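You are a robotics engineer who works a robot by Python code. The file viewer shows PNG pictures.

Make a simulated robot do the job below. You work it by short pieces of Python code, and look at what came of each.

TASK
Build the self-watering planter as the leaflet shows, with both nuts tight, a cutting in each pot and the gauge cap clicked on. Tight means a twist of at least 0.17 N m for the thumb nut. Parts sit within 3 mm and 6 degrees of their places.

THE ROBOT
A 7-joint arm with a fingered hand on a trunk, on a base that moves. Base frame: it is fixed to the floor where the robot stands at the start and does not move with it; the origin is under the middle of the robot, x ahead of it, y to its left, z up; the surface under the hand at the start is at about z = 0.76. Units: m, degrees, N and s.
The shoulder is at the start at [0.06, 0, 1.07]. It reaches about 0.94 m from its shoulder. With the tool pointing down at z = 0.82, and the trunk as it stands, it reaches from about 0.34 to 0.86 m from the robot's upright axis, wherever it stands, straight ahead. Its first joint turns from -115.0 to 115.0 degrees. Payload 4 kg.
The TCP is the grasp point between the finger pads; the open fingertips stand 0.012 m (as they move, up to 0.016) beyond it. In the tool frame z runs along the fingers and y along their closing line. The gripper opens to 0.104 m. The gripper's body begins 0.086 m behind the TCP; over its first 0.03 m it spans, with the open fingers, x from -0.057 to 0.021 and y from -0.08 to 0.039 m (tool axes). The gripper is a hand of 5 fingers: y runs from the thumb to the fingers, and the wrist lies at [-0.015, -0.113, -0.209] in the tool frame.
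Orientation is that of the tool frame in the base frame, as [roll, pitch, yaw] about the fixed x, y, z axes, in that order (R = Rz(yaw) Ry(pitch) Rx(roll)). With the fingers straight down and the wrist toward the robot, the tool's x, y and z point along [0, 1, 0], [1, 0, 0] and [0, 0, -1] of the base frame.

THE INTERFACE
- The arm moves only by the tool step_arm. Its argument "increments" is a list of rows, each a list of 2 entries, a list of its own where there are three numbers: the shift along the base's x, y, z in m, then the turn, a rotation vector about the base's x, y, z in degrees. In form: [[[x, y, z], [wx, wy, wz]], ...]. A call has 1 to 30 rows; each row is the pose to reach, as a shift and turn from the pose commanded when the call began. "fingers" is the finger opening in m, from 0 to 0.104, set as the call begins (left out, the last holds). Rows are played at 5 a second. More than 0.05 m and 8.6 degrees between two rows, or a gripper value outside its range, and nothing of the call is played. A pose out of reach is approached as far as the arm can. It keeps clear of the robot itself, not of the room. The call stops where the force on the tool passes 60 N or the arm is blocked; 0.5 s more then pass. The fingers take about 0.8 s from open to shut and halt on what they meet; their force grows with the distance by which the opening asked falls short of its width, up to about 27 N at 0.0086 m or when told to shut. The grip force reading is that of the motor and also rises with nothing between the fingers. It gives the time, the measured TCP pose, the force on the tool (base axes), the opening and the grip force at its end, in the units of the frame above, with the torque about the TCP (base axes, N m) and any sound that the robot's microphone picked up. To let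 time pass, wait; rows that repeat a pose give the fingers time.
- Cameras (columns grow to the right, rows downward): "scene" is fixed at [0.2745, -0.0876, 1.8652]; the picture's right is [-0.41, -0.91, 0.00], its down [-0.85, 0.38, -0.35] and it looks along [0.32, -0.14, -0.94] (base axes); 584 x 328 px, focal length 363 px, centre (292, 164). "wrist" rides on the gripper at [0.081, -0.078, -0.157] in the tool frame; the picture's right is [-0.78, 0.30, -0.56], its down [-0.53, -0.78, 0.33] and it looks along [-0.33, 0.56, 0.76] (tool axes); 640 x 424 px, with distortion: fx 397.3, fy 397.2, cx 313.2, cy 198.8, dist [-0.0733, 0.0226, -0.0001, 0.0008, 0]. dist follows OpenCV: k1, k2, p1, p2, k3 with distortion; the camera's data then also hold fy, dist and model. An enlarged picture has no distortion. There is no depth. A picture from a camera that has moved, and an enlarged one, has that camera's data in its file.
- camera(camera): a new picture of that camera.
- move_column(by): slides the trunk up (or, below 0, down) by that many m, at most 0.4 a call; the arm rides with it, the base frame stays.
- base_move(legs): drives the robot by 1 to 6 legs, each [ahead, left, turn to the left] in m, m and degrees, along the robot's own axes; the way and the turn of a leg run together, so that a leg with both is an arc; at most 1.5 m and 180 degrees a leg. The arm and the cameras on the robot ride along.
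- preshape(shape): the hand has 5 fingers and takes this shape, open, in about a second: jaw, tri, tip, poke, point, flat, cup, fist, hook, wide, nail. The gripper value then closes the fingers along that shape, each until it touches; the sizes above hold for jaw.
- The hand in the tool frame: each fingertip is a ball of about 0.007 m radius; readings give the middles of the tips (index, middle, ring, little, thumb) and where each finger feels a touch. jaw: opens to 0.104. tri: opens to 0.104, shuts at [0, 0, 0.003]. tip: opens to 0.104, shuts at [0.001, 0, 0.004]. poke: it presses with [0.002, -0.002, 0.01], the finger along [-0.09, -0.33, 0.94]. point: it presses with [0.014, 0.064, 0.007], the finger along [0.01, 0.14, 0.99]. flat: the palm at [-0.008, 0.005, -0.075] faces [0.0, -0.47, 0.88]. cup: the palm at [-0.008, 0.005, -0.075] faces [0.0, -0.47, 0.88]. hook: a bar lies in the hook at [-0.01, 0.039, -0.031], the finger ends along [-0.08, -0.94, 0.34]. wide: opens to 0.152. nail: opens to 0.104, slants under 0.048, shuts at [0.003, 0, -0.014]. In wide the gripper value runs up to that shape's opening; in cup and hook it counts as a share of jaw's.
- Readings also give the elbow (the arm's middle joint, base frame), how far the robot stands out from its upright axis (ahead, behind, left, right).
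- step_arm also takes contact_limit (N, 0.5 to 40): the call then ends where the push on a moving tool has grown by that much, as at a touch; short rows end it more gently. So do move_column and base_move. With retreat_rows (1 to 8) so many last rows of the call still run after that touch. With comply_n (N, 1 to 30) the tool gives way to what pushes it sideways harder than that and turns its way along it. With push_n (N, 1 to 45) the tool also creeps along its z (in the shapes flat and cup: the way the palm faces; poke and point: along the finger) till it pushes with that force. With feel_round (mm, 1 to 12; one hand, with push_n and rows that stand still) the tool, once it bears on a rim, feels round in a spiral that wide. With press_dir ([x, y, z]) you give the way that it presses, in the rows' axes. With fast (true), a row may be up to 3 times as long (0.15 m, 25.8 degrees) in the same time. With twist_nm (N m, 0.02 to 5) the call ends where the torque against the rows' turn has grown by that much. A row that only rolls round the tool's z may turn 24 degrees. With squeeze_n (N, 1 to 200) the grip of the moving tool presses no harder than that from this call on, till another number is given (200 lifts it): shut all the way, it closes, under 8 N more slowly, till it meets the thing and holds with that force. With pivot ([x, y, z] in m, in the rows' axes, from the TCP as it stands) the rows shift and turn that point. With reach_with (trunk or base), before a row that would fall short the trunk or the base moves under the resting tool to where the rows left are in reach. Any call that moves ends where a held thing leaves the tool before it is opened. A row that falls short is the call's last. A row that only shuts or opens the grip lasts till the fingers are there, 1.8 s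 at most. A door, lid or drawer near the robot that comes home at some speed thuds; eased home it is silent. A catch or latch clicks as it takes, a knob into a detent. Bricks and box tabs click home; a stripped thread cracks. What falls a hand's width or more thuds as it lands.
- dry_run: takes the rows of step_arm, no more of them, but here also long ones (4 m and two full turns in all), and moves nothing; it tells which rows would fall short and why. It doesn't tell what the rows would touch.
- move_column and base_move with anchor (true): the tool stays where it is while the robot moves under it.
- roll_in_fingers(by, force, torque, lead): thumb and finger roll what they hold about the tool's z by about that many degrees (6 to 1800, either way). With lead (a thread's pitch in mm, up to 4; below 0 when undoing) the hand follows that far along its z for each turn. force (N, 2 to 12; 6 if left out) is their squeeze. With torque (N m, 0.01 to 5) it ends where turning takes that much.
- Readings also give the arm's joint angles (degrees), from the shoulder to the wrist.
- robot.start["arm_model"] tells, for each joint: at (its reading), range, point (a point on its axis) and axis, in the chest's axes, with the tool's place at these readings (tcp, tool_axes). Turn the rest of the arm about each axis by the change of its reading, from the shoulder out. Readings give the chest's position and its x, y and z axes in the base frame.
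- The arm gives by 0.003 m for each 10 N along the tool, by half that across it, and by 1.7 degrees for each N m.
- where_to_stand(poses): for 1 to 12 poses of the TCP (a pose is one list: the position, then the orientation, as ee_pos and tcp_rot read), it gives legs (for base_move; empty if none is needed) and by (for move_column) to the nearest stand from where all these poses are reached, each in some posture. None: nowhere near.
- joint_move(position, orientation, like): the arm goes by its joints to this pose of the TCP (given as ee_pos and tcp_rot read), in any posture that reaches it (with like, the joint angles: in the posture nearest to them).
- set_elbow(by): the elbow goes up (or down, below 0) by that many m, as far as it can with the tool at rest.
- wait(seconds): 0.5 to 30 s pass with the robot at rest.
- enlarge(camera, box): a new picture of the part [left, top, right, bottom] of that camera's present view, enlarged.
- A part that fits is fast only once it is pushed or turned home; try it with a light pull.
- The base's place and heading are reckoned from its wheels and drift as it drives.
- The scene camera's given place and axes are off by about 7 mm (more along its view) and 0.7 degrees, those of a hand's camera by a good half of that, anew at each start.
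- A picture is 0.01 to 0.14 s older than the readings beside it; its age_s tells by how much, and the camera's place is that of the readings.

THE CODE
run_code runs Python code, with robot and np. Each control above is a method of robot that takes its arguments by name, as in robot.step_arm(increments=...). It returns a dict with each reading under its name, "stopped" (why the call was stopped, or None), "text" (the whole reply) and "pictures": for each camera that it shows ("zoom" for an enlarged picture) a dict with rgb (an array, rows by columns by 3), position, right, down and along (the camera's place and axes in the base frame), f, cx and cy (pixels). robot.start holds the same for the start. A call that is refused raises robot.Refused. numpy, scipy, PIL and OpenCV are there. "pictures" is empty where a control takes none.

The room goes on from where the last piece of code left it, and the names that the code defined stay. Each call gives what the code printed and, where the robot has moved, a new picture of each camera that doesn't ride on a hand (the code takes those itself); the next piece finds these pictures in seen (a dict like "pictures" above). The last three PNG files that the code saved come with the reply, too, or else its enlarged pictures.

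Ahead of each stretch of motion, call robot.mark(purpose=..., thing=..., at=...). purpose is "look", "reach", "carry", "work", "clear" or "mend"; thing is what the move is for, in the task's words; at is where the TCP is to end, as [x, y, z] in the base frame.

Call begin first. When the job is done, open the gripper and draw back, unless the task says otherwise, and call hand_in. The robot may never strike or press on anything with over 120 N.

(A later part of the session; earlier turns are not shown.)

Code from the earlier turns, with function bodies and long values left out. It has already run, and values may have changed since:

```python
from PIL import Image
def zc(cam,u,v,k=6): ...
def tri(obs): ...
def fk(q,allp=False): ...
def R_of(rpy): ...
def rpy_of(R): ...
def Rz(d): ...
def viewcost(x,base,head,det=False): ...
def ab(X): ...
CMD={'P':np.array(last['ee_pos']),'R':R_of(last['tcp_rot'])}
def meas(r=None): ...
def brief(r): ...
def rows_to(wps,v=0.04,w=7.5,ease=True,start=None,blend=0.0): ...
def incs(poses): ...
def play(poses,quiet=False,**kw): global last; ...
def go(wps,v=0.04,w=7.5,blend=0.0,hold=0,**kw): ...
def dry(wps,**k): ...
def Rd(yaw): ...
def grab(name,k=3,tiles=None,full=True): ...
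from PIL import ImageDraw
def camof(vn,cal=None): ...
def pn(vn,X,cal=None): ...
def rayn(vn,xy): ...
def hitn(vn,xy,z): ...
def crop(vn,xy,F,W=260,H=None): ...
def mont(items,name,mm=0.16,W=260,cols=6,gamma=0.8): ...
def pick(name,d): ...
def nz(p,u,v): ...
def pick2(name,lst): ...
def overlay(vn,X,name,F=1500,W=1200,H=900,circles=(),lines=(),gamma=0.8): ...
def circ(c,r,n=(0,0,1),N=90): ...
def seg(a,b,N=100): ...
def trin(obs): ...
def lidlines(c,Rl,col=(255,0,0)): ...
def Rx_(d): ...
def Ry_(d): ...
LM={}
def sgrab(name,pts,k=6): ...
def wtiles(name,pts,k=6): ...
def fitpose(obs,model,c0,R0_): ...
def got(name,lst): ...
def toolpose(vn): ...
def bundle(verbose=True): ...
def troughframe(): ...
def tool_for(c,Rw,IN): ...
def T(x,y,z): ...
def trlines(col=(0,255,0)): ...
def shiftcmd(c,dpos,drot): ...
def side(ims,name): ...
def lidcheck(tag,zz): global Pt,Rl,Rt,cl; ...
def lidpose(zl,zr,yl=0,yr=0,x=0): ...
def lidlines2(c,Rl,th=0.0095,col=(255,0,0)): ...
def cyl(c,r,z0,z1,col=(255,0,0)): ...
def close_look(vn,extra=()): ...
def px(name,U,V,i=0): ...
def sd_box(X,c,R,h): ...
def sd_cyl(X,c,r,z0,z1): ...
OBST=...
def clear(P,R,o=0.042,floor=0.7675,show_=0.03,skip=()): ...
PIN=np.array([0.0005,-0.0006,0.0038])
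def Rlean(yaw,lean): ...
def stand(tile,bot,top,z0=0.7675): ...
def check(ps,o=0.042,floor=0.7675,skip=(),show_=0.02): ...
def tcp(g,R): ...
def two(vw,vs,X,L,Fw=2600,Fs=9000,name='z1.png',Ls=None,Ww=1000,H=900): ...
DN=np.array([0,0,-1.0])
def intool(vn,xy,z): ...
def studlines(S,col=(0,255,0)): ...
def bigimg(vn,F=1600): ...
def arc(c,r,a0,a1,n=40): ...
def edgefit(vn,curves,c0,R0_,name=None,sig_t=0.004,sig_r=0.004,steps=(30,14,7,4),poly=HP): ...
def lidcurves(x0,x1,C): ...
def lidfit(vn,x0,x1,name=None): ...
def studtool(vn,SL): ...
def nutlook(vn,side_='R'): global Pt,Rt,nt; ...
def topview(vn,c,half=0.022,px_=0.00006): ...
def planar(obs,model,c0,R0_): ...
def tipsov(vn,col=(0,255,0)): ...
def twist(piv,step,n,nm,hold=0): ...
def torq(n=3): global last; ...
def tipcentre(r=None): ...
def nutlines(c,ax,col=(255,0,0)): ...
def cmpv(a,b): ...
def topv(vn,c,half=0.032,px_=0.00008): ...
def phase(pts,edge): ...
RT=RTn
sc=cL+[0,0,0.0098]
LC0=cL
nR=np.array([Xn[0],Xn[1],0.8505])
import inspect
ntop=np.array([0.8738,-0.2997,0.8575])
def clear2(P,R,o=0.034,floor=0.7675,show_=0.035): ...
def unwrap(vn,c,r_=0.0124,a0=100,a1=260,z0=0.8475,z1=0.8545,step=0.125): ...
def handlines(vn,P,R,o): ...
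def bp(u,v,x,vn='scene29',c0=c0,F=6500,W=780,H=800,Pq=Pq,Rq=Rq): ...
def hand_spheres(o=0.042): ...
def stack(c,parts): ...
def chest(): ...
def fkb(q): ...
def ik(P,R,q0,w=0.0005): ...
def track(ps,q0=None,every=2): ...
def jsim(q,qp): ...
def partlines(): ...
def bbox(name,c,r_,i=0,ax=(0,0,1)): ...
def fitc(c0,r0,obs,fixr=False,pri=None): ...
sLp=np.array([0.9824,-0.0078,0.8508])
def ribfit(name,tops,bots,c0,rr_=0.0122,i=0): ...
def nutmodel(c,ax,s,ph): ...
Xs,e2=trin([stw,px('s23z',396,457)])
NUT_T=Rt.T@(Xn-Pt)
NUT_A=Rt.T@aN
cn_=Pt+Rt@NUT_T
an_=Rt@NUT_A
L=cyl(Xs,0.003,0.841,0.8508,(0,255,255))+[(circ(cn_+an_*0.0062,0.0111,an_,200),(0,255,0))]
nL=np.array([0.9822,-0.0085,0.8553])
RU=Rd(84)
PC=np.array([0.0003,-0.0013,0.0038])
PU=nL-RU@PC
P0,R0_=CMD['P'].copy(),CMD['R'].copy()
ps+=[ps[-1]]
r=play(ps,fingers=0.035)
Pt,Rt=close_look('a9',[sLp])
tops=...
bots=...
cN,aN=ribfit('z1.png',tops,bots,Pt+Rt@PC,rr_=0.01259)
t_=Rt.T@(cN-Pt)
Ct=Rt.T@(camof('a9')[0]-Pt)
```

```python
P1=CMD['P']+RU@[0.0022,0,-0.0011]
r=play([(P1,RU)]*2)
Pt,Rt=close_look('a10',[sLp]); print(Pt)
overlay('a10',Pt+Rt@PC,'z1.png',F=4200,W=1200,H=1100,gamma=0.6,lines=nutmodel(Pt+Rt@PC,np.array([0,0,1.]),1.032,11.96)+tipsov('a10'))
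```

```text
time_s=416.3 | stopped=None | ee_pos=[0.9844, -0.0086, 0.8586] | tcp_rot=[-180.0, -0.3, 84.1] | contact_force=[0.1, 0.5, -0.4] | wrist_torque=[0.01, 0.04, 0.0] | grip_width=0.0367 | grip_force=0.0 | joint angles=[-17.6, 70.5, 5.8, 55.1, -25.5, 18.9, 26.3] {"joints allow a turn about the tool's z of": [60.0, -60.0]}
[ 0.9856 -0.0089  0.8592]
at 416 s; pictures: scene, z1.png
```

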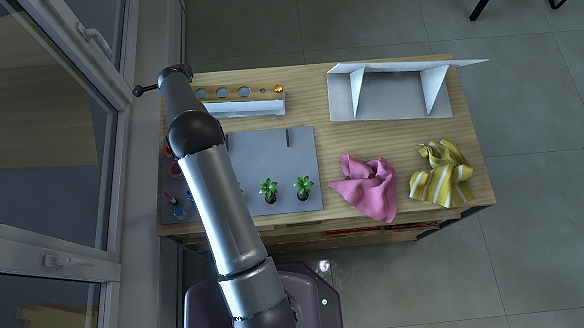

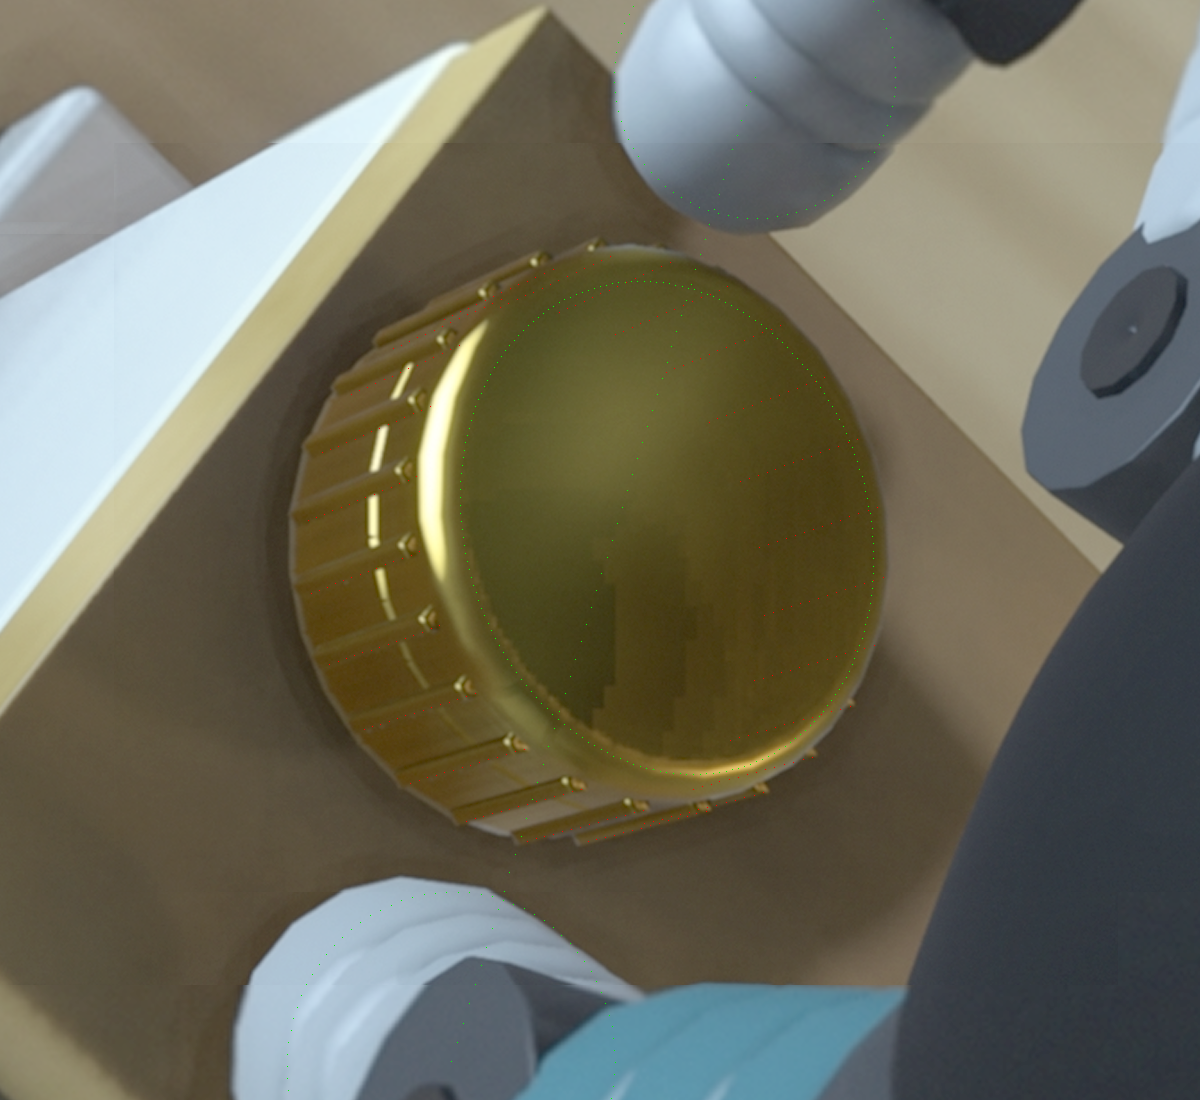

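```python
robot.mark(purpose='work',thing='thumb nut',at=(CMD['P']-[0,0,0.004]).round(4).tolist())
r=robot.roll_in_fingers(by=1080,lead=1.0,force=6); last=r; print(r['text'])
Pt,Rt=close_look('a11',[sLp]); print(Pt)
overlay('a11',Pt+Rt@PC,'z1.png',F=4200,W=1200,H=1100,gamma=0.6,lines=nutmodel(Pt+Rt@PC,np.array([0,0,1.]),1.032,11.96)+tipsov('a11'))
```

```text
time_s: 472.0
ee_pos: [0.9841, -0.0098, 0.8548]
tcp_rot: [-180.0, -0.2, 84.1]
contact_force: [-0.1, -0.6, 0.3]
mean force: [0.31, -0.49, 0.11]
wrist_torque: [0.0, -0.02, 0.0]
grip_width: 0.0271
grip_force: 0.0
shape: tip
fingertips: [[0.006, 0.0202, 0.0037], [-0.0083, -0.0042, -0.0505], [-0.0249, -0.0082, -0.0581], [-0.0367, -0.0065, -0.0646], [-0.0072, -0.0219, 0.0035]]
joint angles: [-17.7, 70.8, 5.6, 55.1, -25.5, 18.6, 26.4]
elbow: [0.5843, -0.0312, 1.2699]
trunk travel left (down, up): [-0.736, 0.254]
robot x, y, heading: [0.1945, -0.0074, -19.3]
stands out: [0.792, 0.276, 0.288, 0.276]
chest position: [0.1986, -0.007, 1.1558]
chest axes: [[0.9456, -0.3253, -0.0023], [0.3253, 0.9456, -0.0014], [0.0026, 0.0006, 1.0]]
fingers rolled: 1081.0
strokes: 27
[ 0.9846 -0.0084  0.8557]
at 472 s; pictures: scene, z1.png
```

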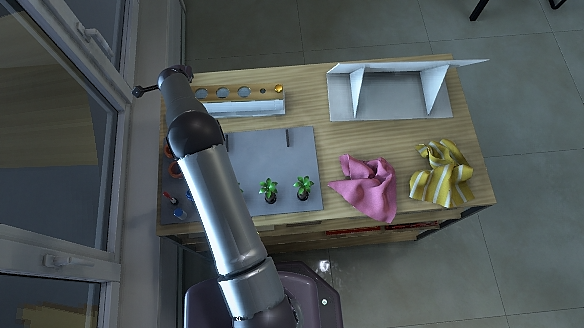

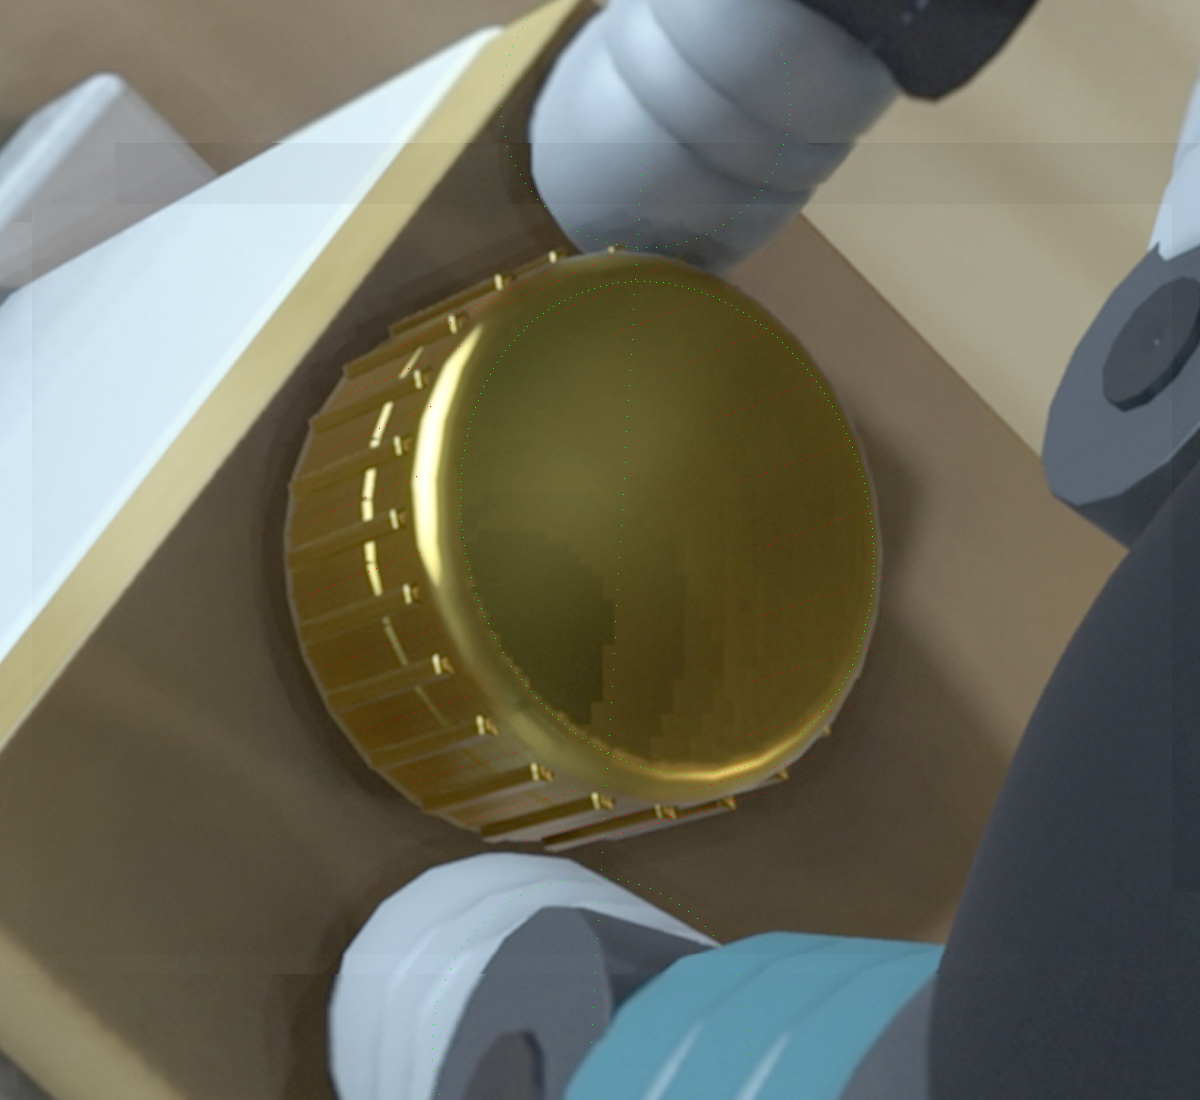

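```python
r=robot.roll_in_fingers(by=680,lead=1.0,force=9); last=r; print(r['text'])
Pt,Rt=close_look('a12',[sLp]); print(Pt); sgrab('scene42',[nR,T(0.1,0,0.01)])
overlay('a12',Pt+Rt@PC,'z1.png',F=4200,W=1200,H=1100,gamma=0.6,lines=nutmodel(Pt+Rt@PC,np.array([0,0,1.]),1.032,11.96)+tipsov('a12'))
```

```text
time_s: 501.0
ee_pos: [0.9797, -0.0097, 0.8529]
tcp_rot: [-179.6, -0.2, 83.7]
contact_force: [0.0, -1.0, 1.4]
mean force: [-0.77, -0.28, 1.04]
wrist_torque: [-0.01, 0.03, -0.02]
grip_width: 0.0346
grip_force: 0.1
shape: tip
fingertips: [[0.0001, 0.0236, 0.0036], [-0.0082, -0.0042, -0.0467], [-0.0248, -0.0077, -0.056], [-0.0361, -0.0078, -0.0617], [-0.0006, -0.0251, 0.0032]]
touch: [-, -, -, -, [0.0036, -0.0279, 0.0117]]
joint angles: [-18.0, 70.6, 5.1, 55.8, -25.3, 18.5, 27.0]
elbow: [0.583, -0.0328, 1.2715]
trunk travel left (down, up): [-0.736, 0.254]
robot x, y, heading: [0.1945, -0.0074, -19.3]
stands out: [0.789, 0.276, 0.287, 0.276]
chest position: [0.1985, -0.007, 1.1557]
chest axes: [[0.9456, -0.3252, -0.0022], [0.3252, 0.9456, -0.0014], [0.0025, 0.0006, 1.0]]
fingers rolled: 295.0
strokes: 10
stopped: it turns too hard, or the strokes slip, at about 0.13 N m
[ 0.979  -0.0098  0.8539]
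at 501 s; pictures: scene, z1.png
```

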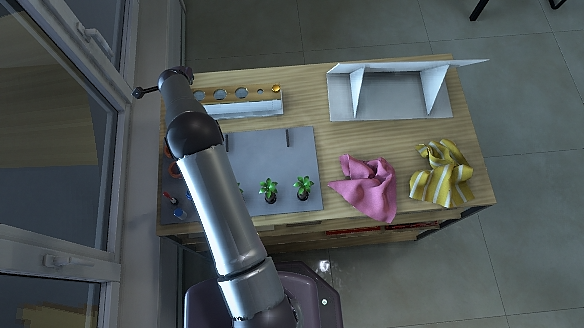

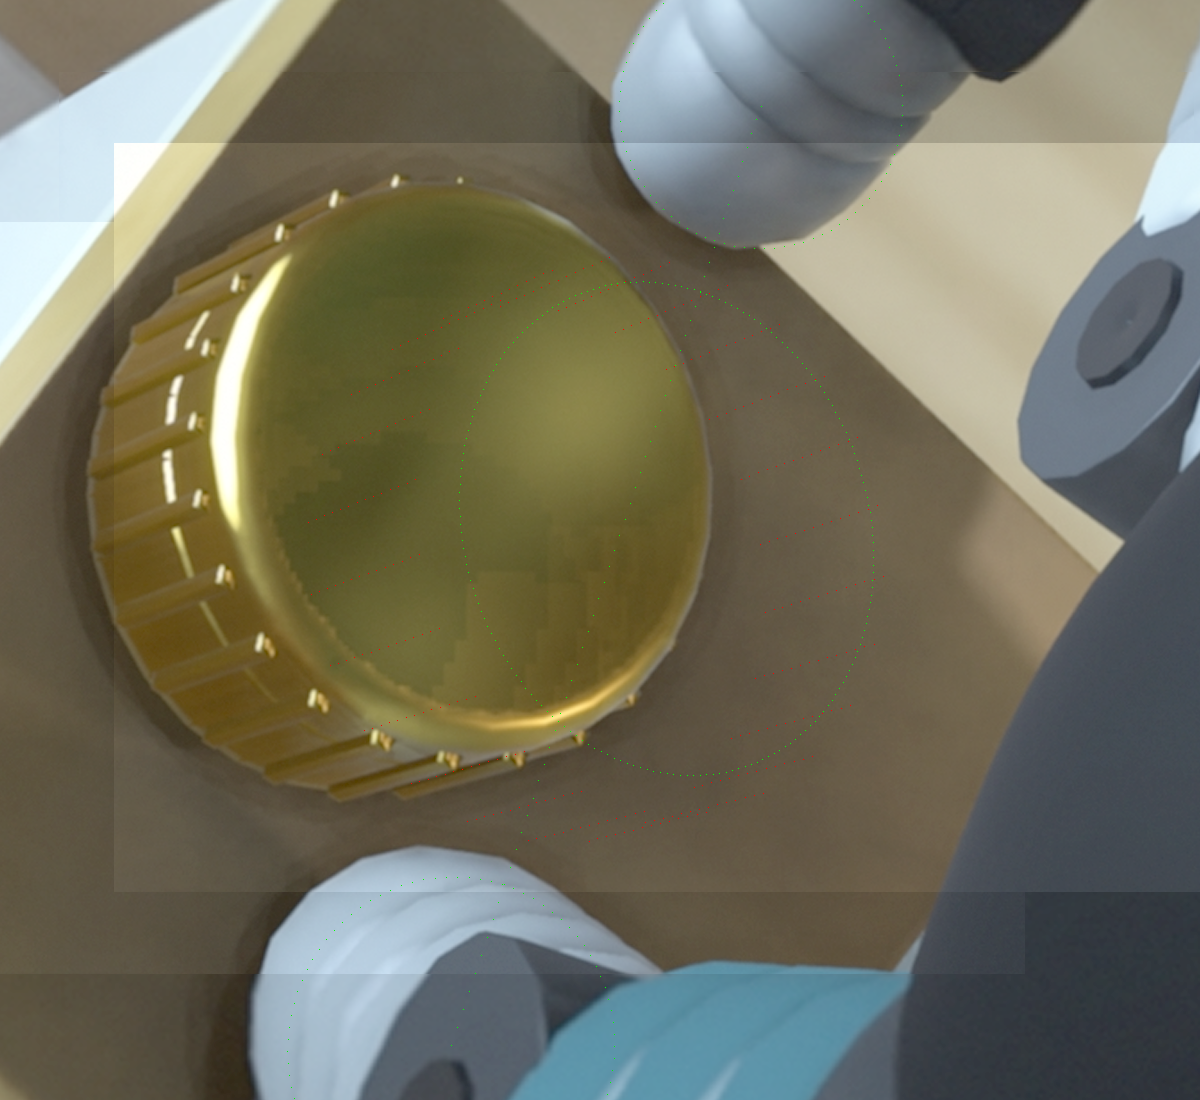

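```python
tops=[(397,181),(336,199),(282,233),(237,283),(207,348),(195,422),(199,499),(222,575),(261,643),(315,699),(378,739),(446,759),(513,758),(577,738),(630,699)]
bots=[None,None,(178,287),(133,335),(104,399),(90,471),(94,547),(117,621),(156,686),(208,740),(266,777),(331,795),(397,796),None,None]
cN,aN=ribfit('z1.png',tops,bots,Pt+Rt@PC,rr_=0.01259)
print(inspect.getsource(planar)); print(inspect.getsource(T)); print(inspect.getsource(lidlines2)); print(LM)
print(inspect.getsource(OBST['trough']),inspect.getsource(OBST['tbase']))
sgrab('scene42',[nR,T(0.1,0,0.01),T(-0.02,0,0.01)])
hl=[(circ(T(x,0,0.0098),r_),(255,0,0)) for x,r_ in ((0.0968,0.0216),(0.027,0.0216),(-0.0432,0.0216),(-0.1038,0.0096))]+nutlines(ntop,DN)
overlay('scene42',T(-0.03,0,0.01),'z2.png',F=5600,W=1560,H=700,lines=hl)
```

```text
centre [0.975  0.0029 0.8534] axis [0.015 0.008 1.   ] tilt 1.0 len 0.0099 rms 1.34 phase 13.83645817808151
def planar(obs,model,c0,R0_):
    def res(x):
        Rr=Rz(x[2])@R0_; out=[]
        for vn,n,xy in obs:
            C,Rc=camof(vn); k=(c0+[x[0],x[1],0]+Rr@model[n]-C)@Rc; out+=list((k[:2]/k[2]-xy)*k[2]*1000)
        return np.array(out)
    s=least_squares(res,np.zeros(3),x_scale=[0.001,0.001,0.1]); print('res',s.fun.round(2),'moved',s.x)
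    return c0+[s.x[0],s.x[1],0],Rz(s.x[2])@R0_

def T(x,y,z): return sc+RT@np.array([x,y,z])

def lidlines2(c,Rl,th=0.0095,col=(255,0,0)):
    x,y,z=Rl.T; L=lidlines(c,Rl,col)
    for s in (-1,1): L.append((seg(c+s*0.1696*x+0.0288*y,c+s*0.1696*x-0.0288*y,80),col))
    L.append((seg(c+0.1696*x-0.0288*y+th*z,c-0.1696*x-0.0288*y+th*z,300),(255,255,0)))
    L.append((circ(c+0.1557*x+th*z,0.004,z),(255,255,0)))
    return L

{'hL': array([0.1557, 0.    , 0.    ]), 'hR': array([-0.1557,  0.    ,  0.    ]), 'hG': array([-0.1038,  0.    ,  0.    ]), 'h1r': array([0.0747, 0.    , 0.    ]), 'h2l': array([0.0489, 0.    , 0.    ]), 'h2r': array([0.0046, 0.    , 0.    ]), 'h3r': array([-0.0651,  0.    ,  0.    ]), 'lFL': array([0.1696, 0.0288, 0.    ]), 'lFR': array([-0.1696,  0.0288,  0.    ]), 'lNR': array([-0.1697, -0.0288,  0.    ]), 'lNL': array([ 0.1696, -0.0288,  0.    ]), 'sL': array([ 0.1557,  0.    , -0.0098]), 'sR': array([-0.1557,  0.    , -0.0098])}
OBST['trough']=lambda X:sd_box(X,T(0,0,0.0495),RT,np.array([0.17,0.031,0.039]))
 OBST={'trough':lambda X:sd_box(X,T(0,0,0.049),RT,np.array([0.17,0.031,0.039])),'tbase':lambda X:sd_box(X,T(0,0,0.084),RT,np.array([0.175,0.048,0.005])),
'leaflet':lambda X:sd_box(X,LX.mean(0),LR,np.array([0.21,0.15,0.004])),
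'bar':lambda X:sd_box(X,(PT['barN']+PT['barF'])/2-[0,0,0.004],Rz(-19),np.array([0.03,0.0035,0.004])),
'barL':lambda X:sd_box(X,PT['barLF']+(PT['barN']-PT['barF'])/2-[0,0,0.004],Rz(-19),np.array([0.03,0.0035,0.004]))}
at 501 s; pictures: z2.png
```

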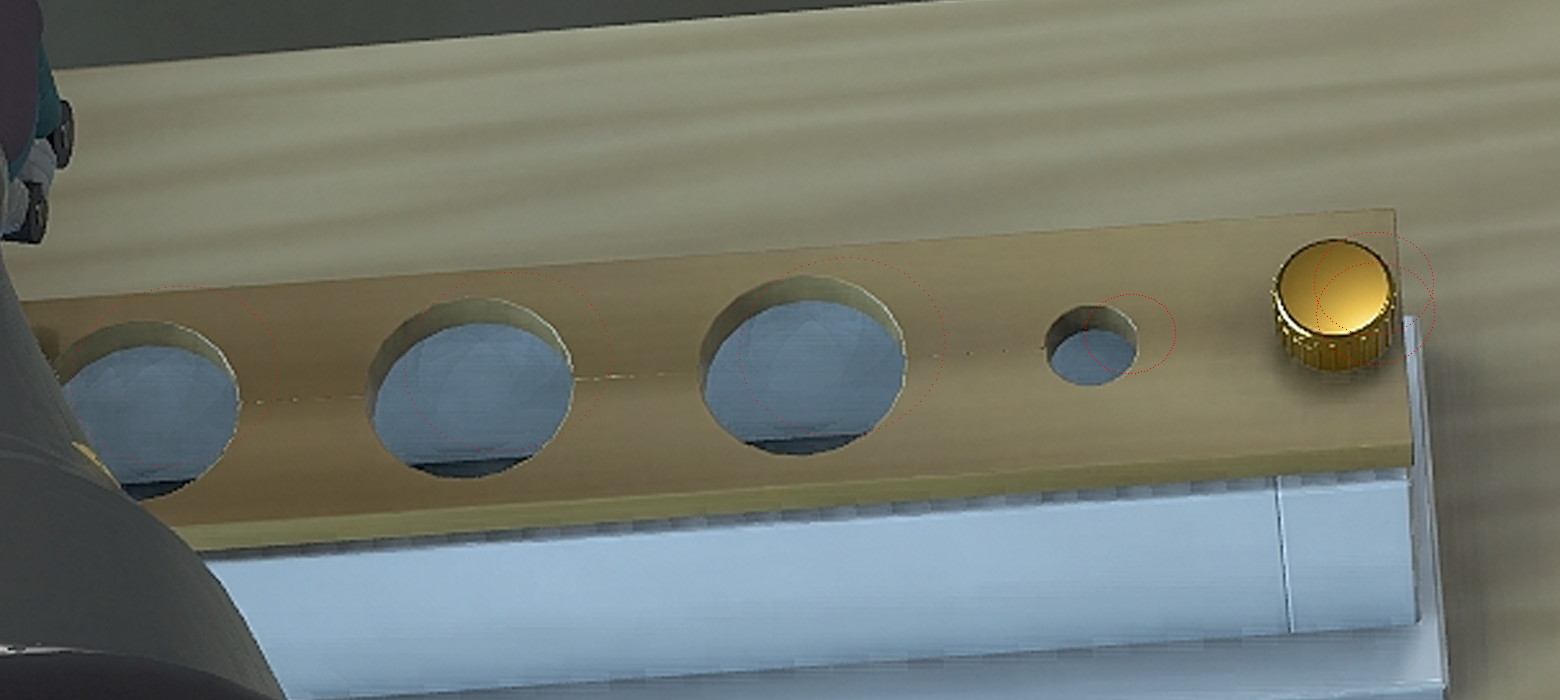

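```python
LM.update(p1=np.array([0.0968,0,0]),p2=np.array([0.027,0,0]),p3=np.array([-0.0432,0,0]))
obs=got('z2.png',[(0,'hG',1091.5,345),(0,'p3',803,365.5),(0,'p2',471,387),(0,'p1',138,409.5),(0,'lFR',1395,209),(0,'lNR',1411,440)])
def refit(obs):
    global RT,sc,LC0
    cL,RTn=planar(obs,LM,T(0,0,0.0098),RT); RT=RTn; sc=cL+[0,0,0.0098]; LC0=cL
    print('yaw',np.degrees(np.arctan2(RT[1,0],RT[0,0])).round(2),'studs',T(0.1557,0,0).round(4),T(-0.1557,0,0).round(4))
refit(obs)
cl=np.r_[T(0.1557,0,0)[:2],0.852]
for ln in (66,72):
  for y in (175,165,155,145,135,125,115,110,105,100,95,90,85):
    R_=Rlean(y,ln); qq,e,a,el=ik(tcp(cl,R_),R_,np.array([-45,85,-25,53,-80,42,60.]))
    print(ln,y,clear2(tcp(cl,R_),R_,show_=0.03),qq.round(0),round(e*1000),el.round(2),'b',round(((tcp(cl,R_)+hand_spheres()[0]@R_.T)[:,:2]@[0.324,0.946]+hand_spheres()[1]).max(),3))
```

```text
res [ 0.16 -0.01  0.23 -0.23 -0.35  0.01 -0.58  0.03 -0.05 -0.45  0.59  0.59] moved [-0.0019  0.0094  1.6045]
yaw 71.21 studs [0.9763 0.003  0.8515] [ 0.876  -0.2918  0.8515]
66 175 {'trough': 19} [-30.  80. -31.  72. -39. -63. -31.] 0 [0.59 0.04 1.22] b 0.362
66 165 {'trough': 20} [  26.  112.   83.   76. -164.   12.  -18.] 0 [ 0.49 -0.25  1.02] b 0.369
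66 155 {'trough': 22} [  19.  136.  114.   78. -164.   29.  -50.] 0 [ 0.45 -0.18  0.91] b 0.375
66 145 {'trough': 24, 'pot1': 19, 'pot2': 9} [ -64.  102.  -67.   77. -164.   38.  172.] 4 [0.5  0.22 1.08] b 0.386
66 135 {'trough': 27, 'pot1': 4, 'pot2': 1} [ -40.   75.  -18.   75. -157.   37.  111.] 0 [0.57 0.1  1.24] b 0.396
66 125 {'trough': 28, 'pot1': 3, 'pot2': 11} [ -45.   78.  -22.   71. -132.   33.   97.] 0 [0.56 0.12 1.23] b 0.405
66 115 {'trough': 28, 'pot1': 16} [ -49.   81.  -26.   63. -103.   33.   78.] 0 [0.56 0.15 1.21] b 0.427
66 110 {'trough': 27, 'pot1': 28} [-49.  83. -25.  59. -90.  35.  68.] 0 [0.56 0.15 1.2 ] b 0.445
66 105 {'trough': 27} [-48.  85. -24.  53. -81.  40.  59.] 0 [0.56 0.14 1.19] b 0.463
66 100 {'trough': 26} [-47.  87. -22.  47. -73.  45.  52.] 0 [0.56 0.14 1.18] b 0.48
66 95 {'trough': 26} [-45.  90. -21.  39. -67.  52.  46.] 0 [0.57 0.13 1.16] b 0.496
66 90 {'trough': 26} [-44.  94. -20.  29. -62.  59.  40.] 0 [0.57 0.12 1.13] b 0.511
66 85 {'trough': 27} [-41. 101. -19.  13. -58.  68.  33.] 0 [0.57 0.1  1.09] b 0.525
72 175 {'trough': 14, 'barL': 24} [-31.  82. -31.  72. -32. -67. -38.] 0 [0.59 0.05 1.2 ] b 0.362
72 165 {'trough': 16} [ -57.  111.  -74.   76. -164.   64.  172.] 4 [0.51 0.18 1.03] b 0.369
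72 155 {'trough': 19} [ -62.  107.  -71.   78. -164.   52.  172.] 2 [0.5  0.2  1.05] b 0.375
72 145 {'trough': 22, 'pot1': 11, 'pot2': -1} [ -64.  101.  -66.   78. -164.   40.  168.] 0 [0.5  0.21 1.09] b 0.387
72 135 {'trough': 24, 'pot1': -12, 'pot2': -16} [ -43.   79.  -21.   75. -152.   42.  108.] 0 [0.57 0.11 1.22] b 0.397
72 125 {'trough': 24, 'pot1': -14, 'pot2': 1} [ -47.   81.  -24.   69. -129.   38.   95.] 0 [0.56 0.14 1.21] b 0.406
72 115 {'trough': 25, 'pot1': 6} [ -50.   84.  -26.   61. -103.   38.   76.] 0 [0.55 0.15 1.19] b 0.434
72 110 {'trough': 25, 'pot1': 20} [-49.  86. -25.  56. -92.  41.  67.] 0 [0.56 0.15 1.18] b 0.452
72 105 {'trough': 24} [-48.  88. -24.  50. -83.  45.  58.] 0 [0.56 0.15 1.17] b 0.47
72 100 {'trough': 24} [-47.  90. -23.  43. -76.  50.  51.] 0 [0.56 0.14 1.15] b 0.488
72 95 {'trough': 23} [-46.  93. -22.  35. -70.  56.  44.] 0 [0.57 0.13 1.13] b 0.504
72 90 {'trough': 24} [-44.  98. -21.  22. -64.  64.  37.] 0 [0.57 0.12 1.1 ] b 0.52
72 85 {'trough': 24} [-40. 107. -19.   2. -61.  72.  27.] 2 [0.57 0.09 1.05] b 0.534
at 501 s; pictures: none, as the robot has not moved
```

```python
p_=robot.enlarge(camera='scene',box=[0,0,240,328])['pictures']
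k_=list(p_)[0]; z_=p_[k_]; print(z_['rgb'].shape,z_['f'],z_['cx'],z_['cy'])
im=Image.fromarray(np.asarray(z_['rgb'])); s_=1100/im.size[1]; im=im.resize((int(im.size[0]*s_),1100),Image.BICUBIC); dr=ImageDraw.Draw(im)
def abz(a,b,z): return np.array([0.946*a+0.324*b,-0.324*a+0.946*b,z])
for b,z,col in ((0.55,0,(255,0,0)),(0.6,0,(0,255,0)),(0.65,0,(0,255,255))):
    q=pn('scene42',seg(abz(0.1,b,z),abz(2.2,b,z),120))*z_['f']+[z_['cx'],z_['cy']]
    for u,v in q*s_: dr.ellipse([u-1,v-1,u+1,v+1],fill=col)
im.save('z1.png')
for uv in ((92,40),(108,55),(70,262),(135,90)):
    o,d=rayn('scene42',(np.array(uv)-[292,164])/363.)
    for b in (0.5,0.55,0.6):
        t=(b-o[:2]@[0.324,0.946])/(d[:2]@[0.324,0.946]); X=o+t*d; print(uv,b,'a',round(X[:2]@[0.946,-0.324],3),'z',X[2].round(3),end=' | ')
    print()
print('wrist a', (tcp(cl,Rlean(92,70))+Rlean(92,70)@[-0.015,-0.113,-0.209])[:2]@[0.946,-0.324])
```

```text
(328, 584, 3) 362.8 292.0 164.0
(92, 40) 0.5 a 0.989 z 1.052 | (92, 40) 0.55 a 1.06 z 0.969 | (92, 40) 0.6 a 1.132 z 0.886 | 
(108, 55) 0.5 a 1.007 z 0.963 | (108, 55) 0.55 a 1.08 z 0.871 | (108, 55) 0.6 a 1.154 z 0.779 | 
(70, 262) 0.5 a 0.402 z 1.019 | (70, 262) 0.55 a 0.414 z 0.933 | (70, 262) 0.6 a 0.426 z 0.847 | 
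(135, 90) 0.5 a 1.01 z 0.764 | (135, 90) 0.55 a 1.084 z 0.652 | (135, 90) 0.6 a 1.158 z 0.54 | 
wrist a 0.7481777760509672
at 501 s; pictures: z1.png
```

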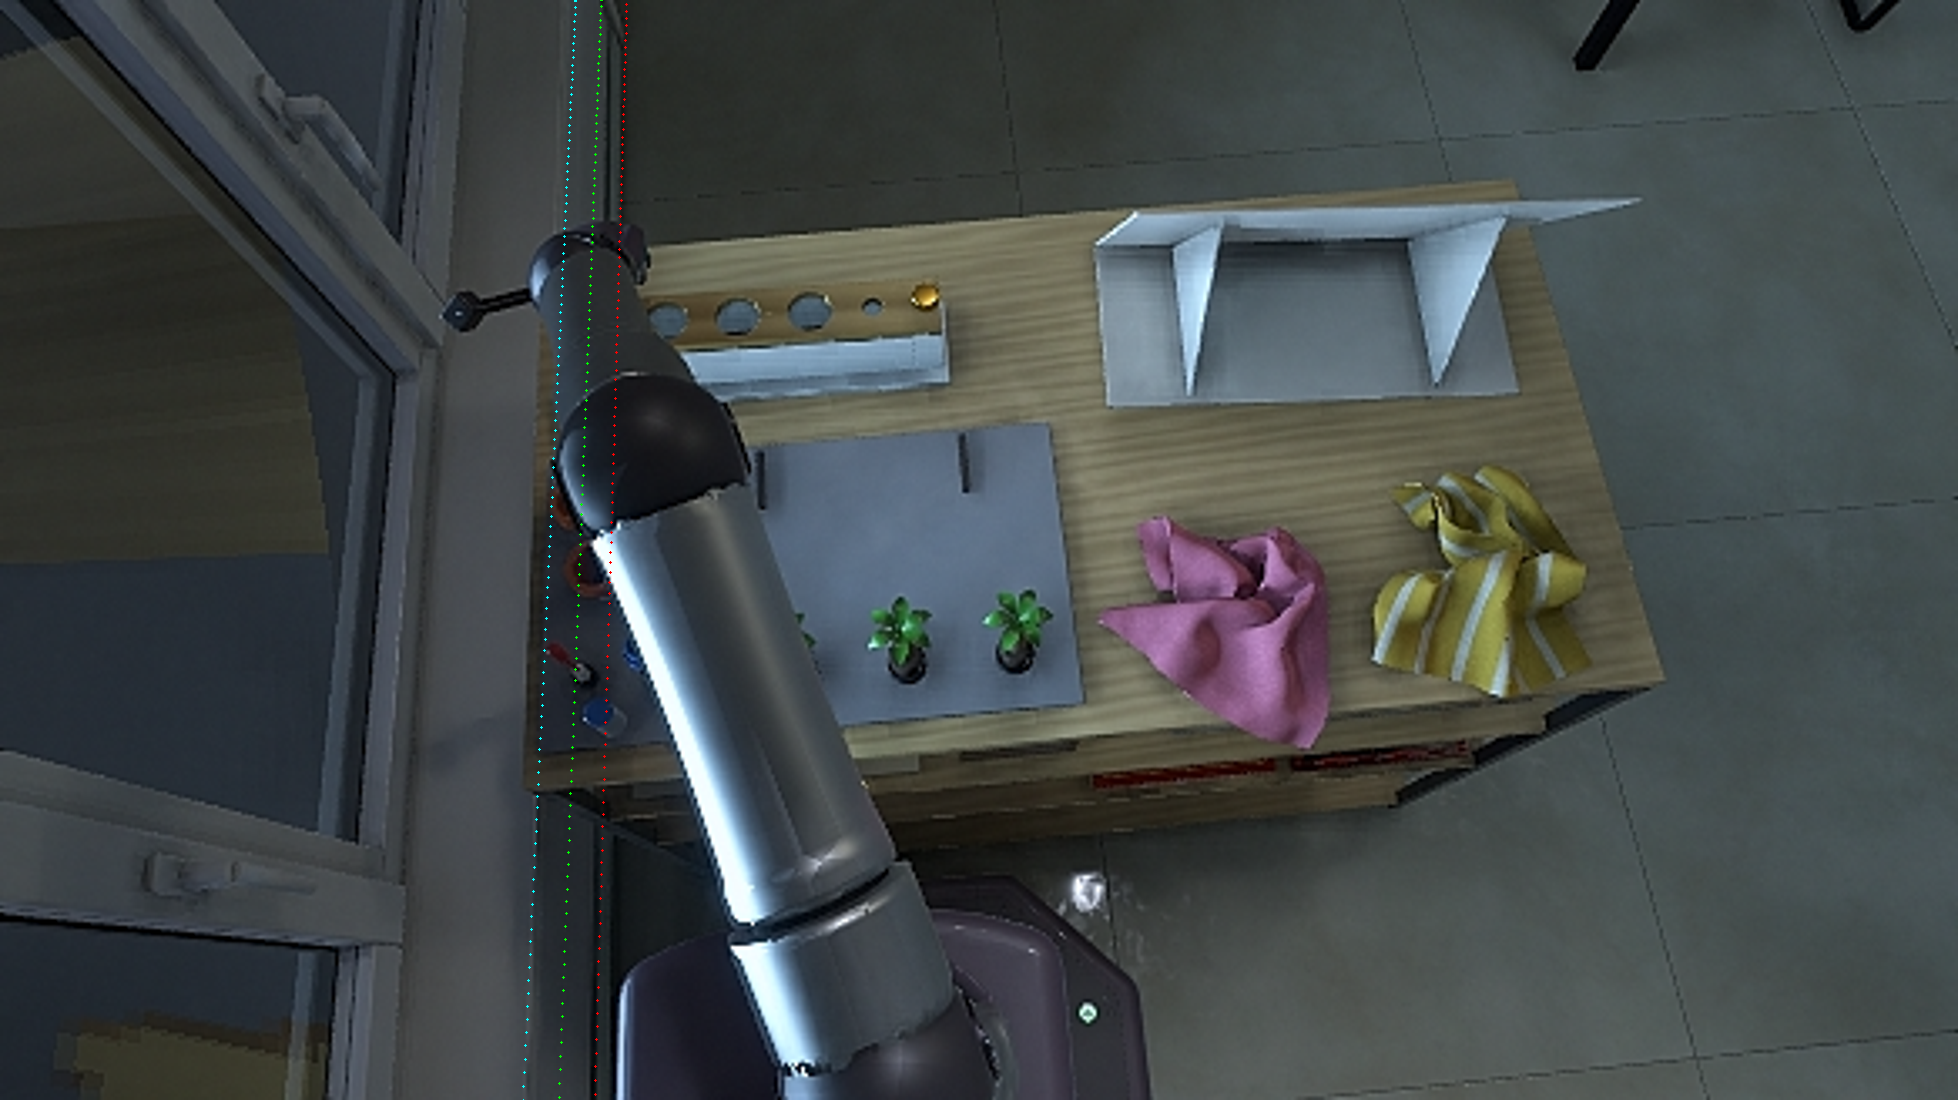

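```python
YA=114; LN=70; RL=Rlean(YA,LN)
ap=-np.array([np.cos(np.radians(YA)),np.sin(np.radians(YA)),0])
cc=np.r_[cl[:2],0.8527]+0.001*ap
CMD['P'],CMD['R']=meas()
P0,R0_=CMD['P'].copy(),CMD['R'].copy(); g0=P0+R0_@PIN
ss=np.array([0.01,0.05,0.14,0.235,0.33,0.425,0.52,0.615,0.71,0.805,0.9,0.97,1,1])
ps=[]
for i,s in enumerate(ss):
    R_=Rlean(84+(YA-84)*s,LN*s); u=min(1,(i+0.5)/4)
    ps.append((tcp(g0+(cc-g0)*u+[0,0,0.0035*min(1,(i+1)/1.5,(1-s)/0.2)],R_),R_))
out={}
for P_,R_ in ps:
    for k,v in clear2(P_,R_,o=0.04).items(): out[k]=min(out.get(k,99),v)
print(out); print(robot.dry_run(increments=incs(ps))['text'])
robot.mark(purpose='reach',thing='thumb nut',at=ps[-1][0].round(4).tolist())
r=play(ps,fingers=0.038)
print(r['fingertips'],r['elbow'])
ntopL=np.r_[cl[:2],0.8575]
Pt,Rt=close_look('a13',[cl]); sgrab('scene43',[cl])
print(Pt+Rt@PIN,cc)
two('a13','scene43',cl,nutlines(ntopL,DN)+tipsov('a13'),Fw=2200)
```

```text
{'trough': 27, 'pot1': 11}
every row is in reach
fingertips at the last pose, as now bent (base frame): [[0.999, 0.013, 0.853], [0.955, 0.042, 0.878], [0.952, 0.044, 0.897], [0.95, 0.045, 0.91], [0.954, -0.006, 0.854]]
time_s=504.2 | stopped=None | ee_pos=[0.9753, 0.0067, 0.8545] | tcp_rot=[179.7, 69.8, 113.9] | contact_force=[0.4, -0.5, -0.1] | wrist_torque=[-0.03, 0.0, 0.0] | grip_width=0.0377 | grip_force=0.1 | joint angles=[-64.6, 98.3, -63.0, 61.2, -52.8, 15.3, 63.7] {"joints allow a turn about the tool's z of": [10.0, -80.0]}
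[[-0.0001, 0.0268, 0.0043], [-0.0082, -0.0042, -0.0467], [-0.0248, -0.0077, -0.056], [-0.0361, -0.0078, -0.0617], [0.0003, -0.0271, 0.0029]] [0.4963, 0.22, 1.1041]
[0.9771 0.0041 0.8526] [0.9767 0.0021 0.8527]
at 504 s; pictures: scene, z1.png
```

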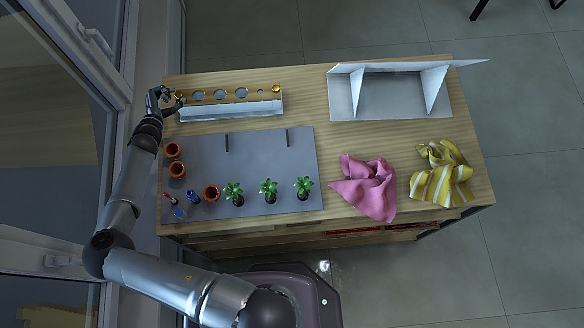

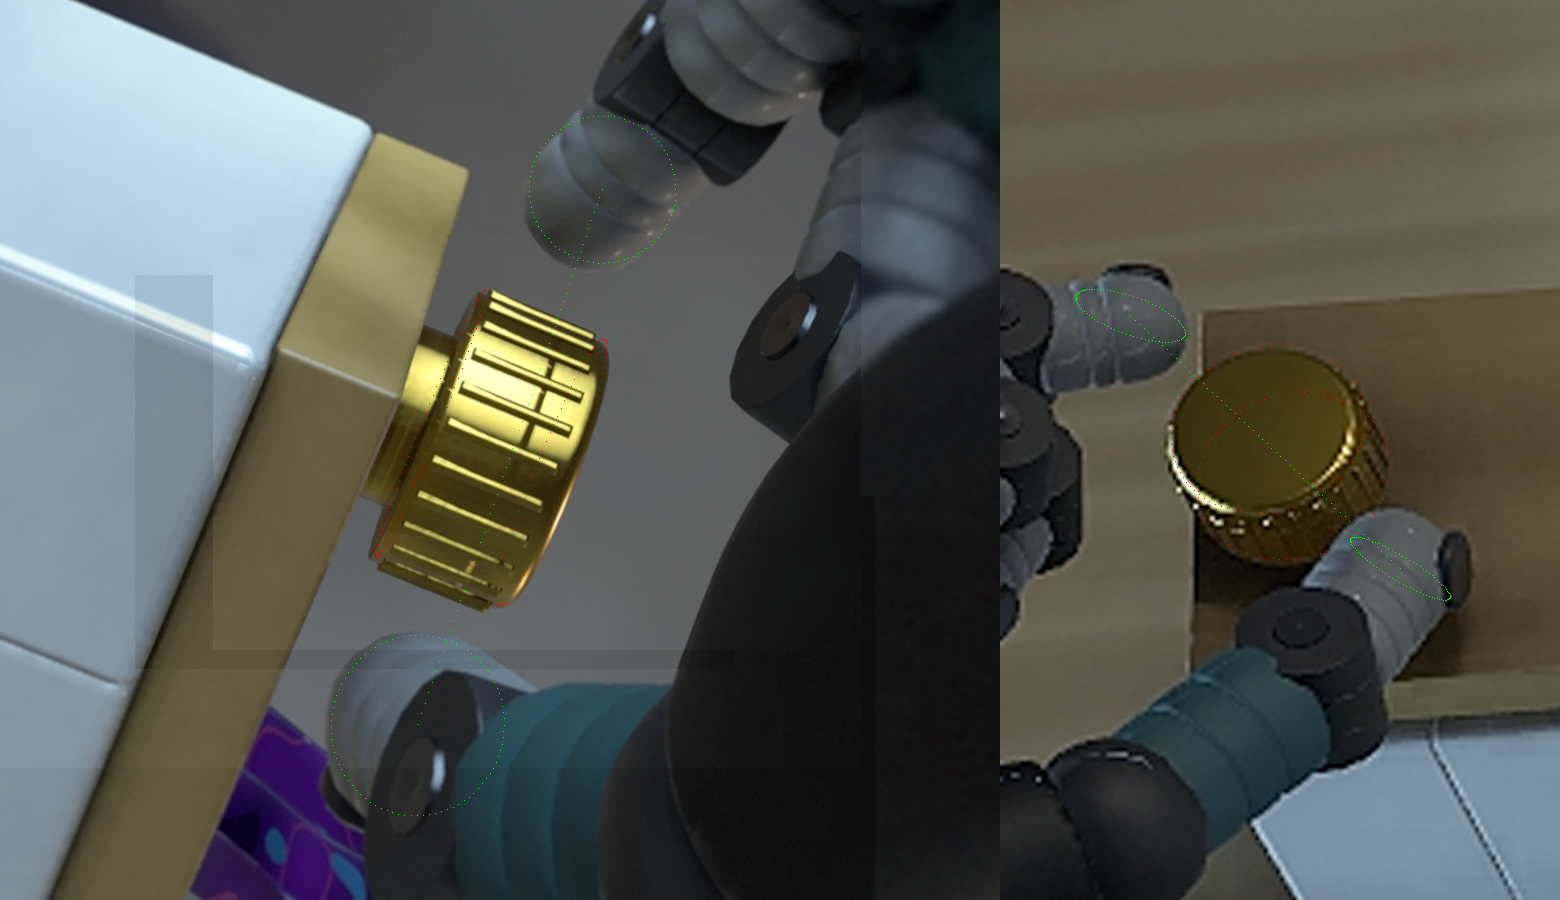

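```python
cc=cc+0.0012*ap+[0,0,-0.0008]
r=play([(tcp(cc,RL),RL)]*4,fingers=0.0,squeeze_n=26)
print(r['fingertips'],np.array(r['ee_pos'])+R_of(r['tcp_rot'])@PIN)
Pt,Rt=close_look('a14',[cl]); sgrab('scene44',[cl])
two('a14','scene44',cl,nutlines(ntopL,DN)+tipsov('a14'),Fw=2200)
```

```text
time_s=505.5 | stopped=None | ee_pos=[0.9769, 0.0058, 0.8543] | tcp_rot=[-180.0, 69.7, 114.2] | contact_force=[-0.5, 0.6, -0.3] | wrist_torque=[-0.01, 0.01, 0.01] | grip_width=0.0176 | grip_force=11.2 | joint angles=[-64.5, 98.5, -63.2, 61.2, -52.8, 15.2, 63.8] {'mean force': [0.32, 0.28, -0.09], 'touch': [[0.0002, 0.0109, 0.0039], None, None, None, [0.0001, -0.0137, 0.0024]], "joints allow a turn about the tool's z of": [10.0, -80.0]}
[[0.0007, 0.0151, 0.0047], [-0.0076, -0.0039, -0.0515], [-0.0245, -0.0077, -0.059], [-0.0355, -0.0071, -0.0656], [-0.0002, -0.0182, 0.0034]] [0.9777 0.0025 0.8525]
at 506 s; pictures: scene, z1.png
```

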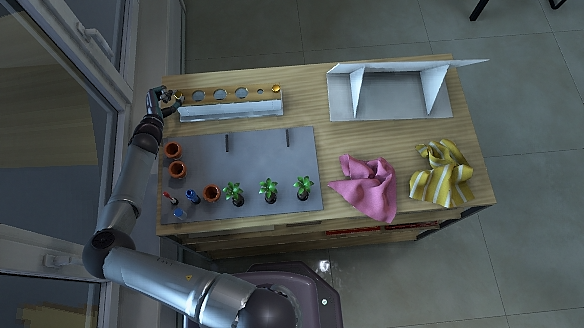

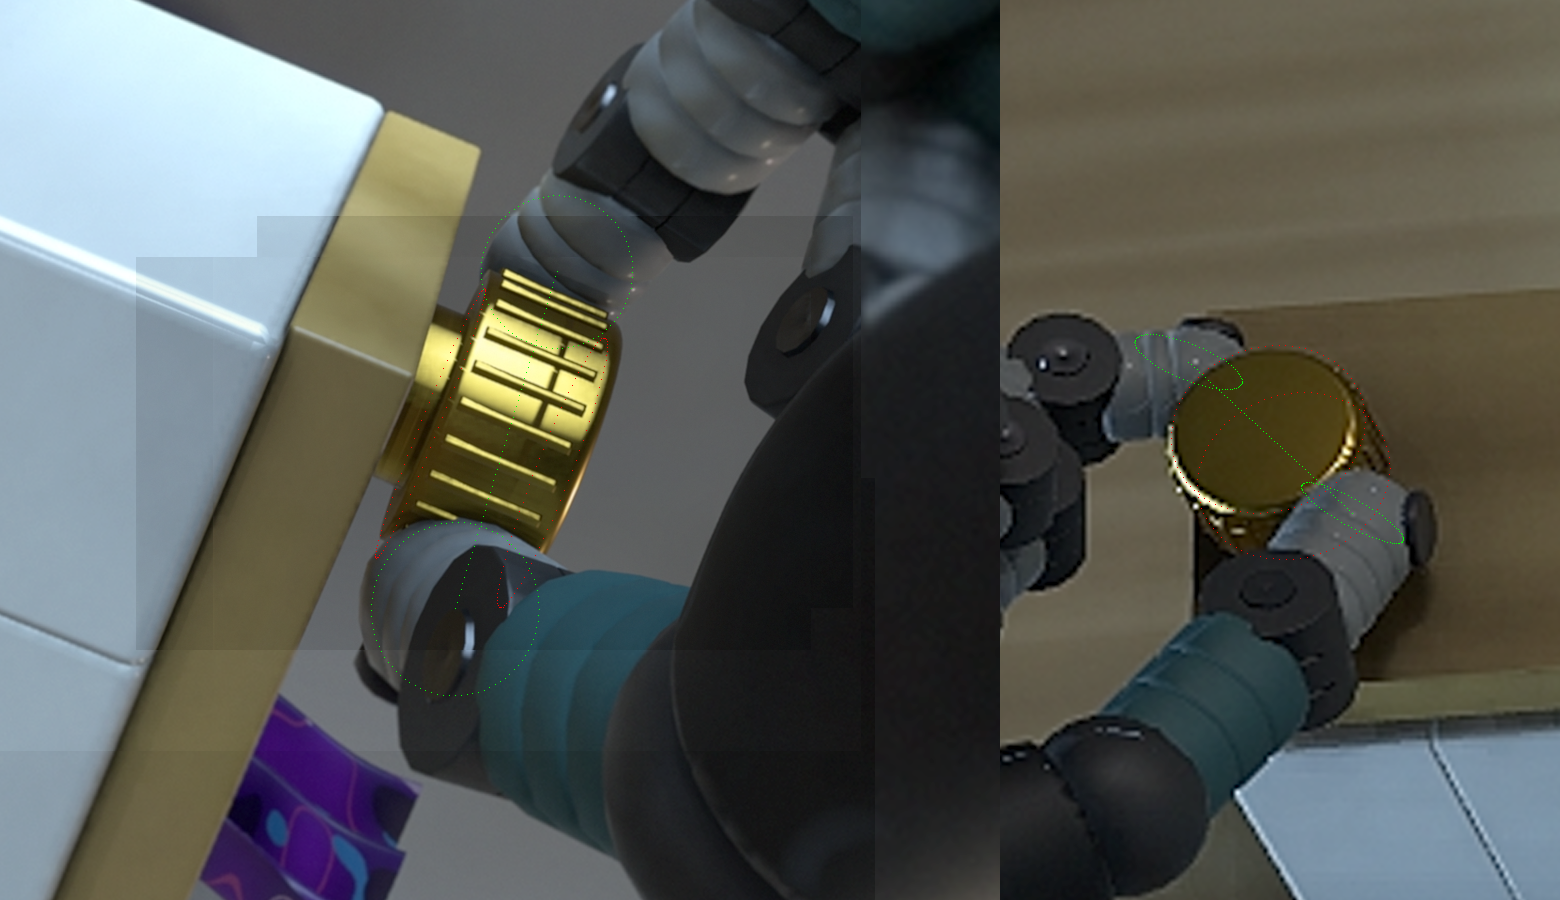

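```python
r=robot.wait(seconds=0.6); last=r; brief(r); print(r['fingertips'])
side([overlay(v,X,None,F=11000,W=780,H=900,gamma=0.7) for v,X in (('scene30',nR),('scene44',cl))],'z1.png')
```

```text
time_s=506.1 | stopped=None | ee_pos=[0.9769, 0.0058, 0.8547] | tcp_rot=[-180.0, 69.8, 114.2] | contact_force=[0.4, -0.2, -0.1] | wrist_torque=[-0.02, 0.02, -0.03] | grip_width=0.0188 | grip_force=11.9 | joint angles=[-64.5, 98.4, -63.1, 61.2, -52.8, 15.2, 63.7] {'mean force': [0.31, 0.46, -0.28], 'touch': [[-0.0002, 0.0119, 0.0037], None, None, None, [0.0, -0.0135, 0.0031]]}
[[0.0007, 0.0151, 0.0047], [-0.0082, -0.0034, -0.0569], [-0.0246, -0.0061, -0.0634], [-0.0361, -0.0061, -0.0692], [-0.0001, -0.0189, 0.0024]]
at 506 s; pictures: scene, z1.png
```

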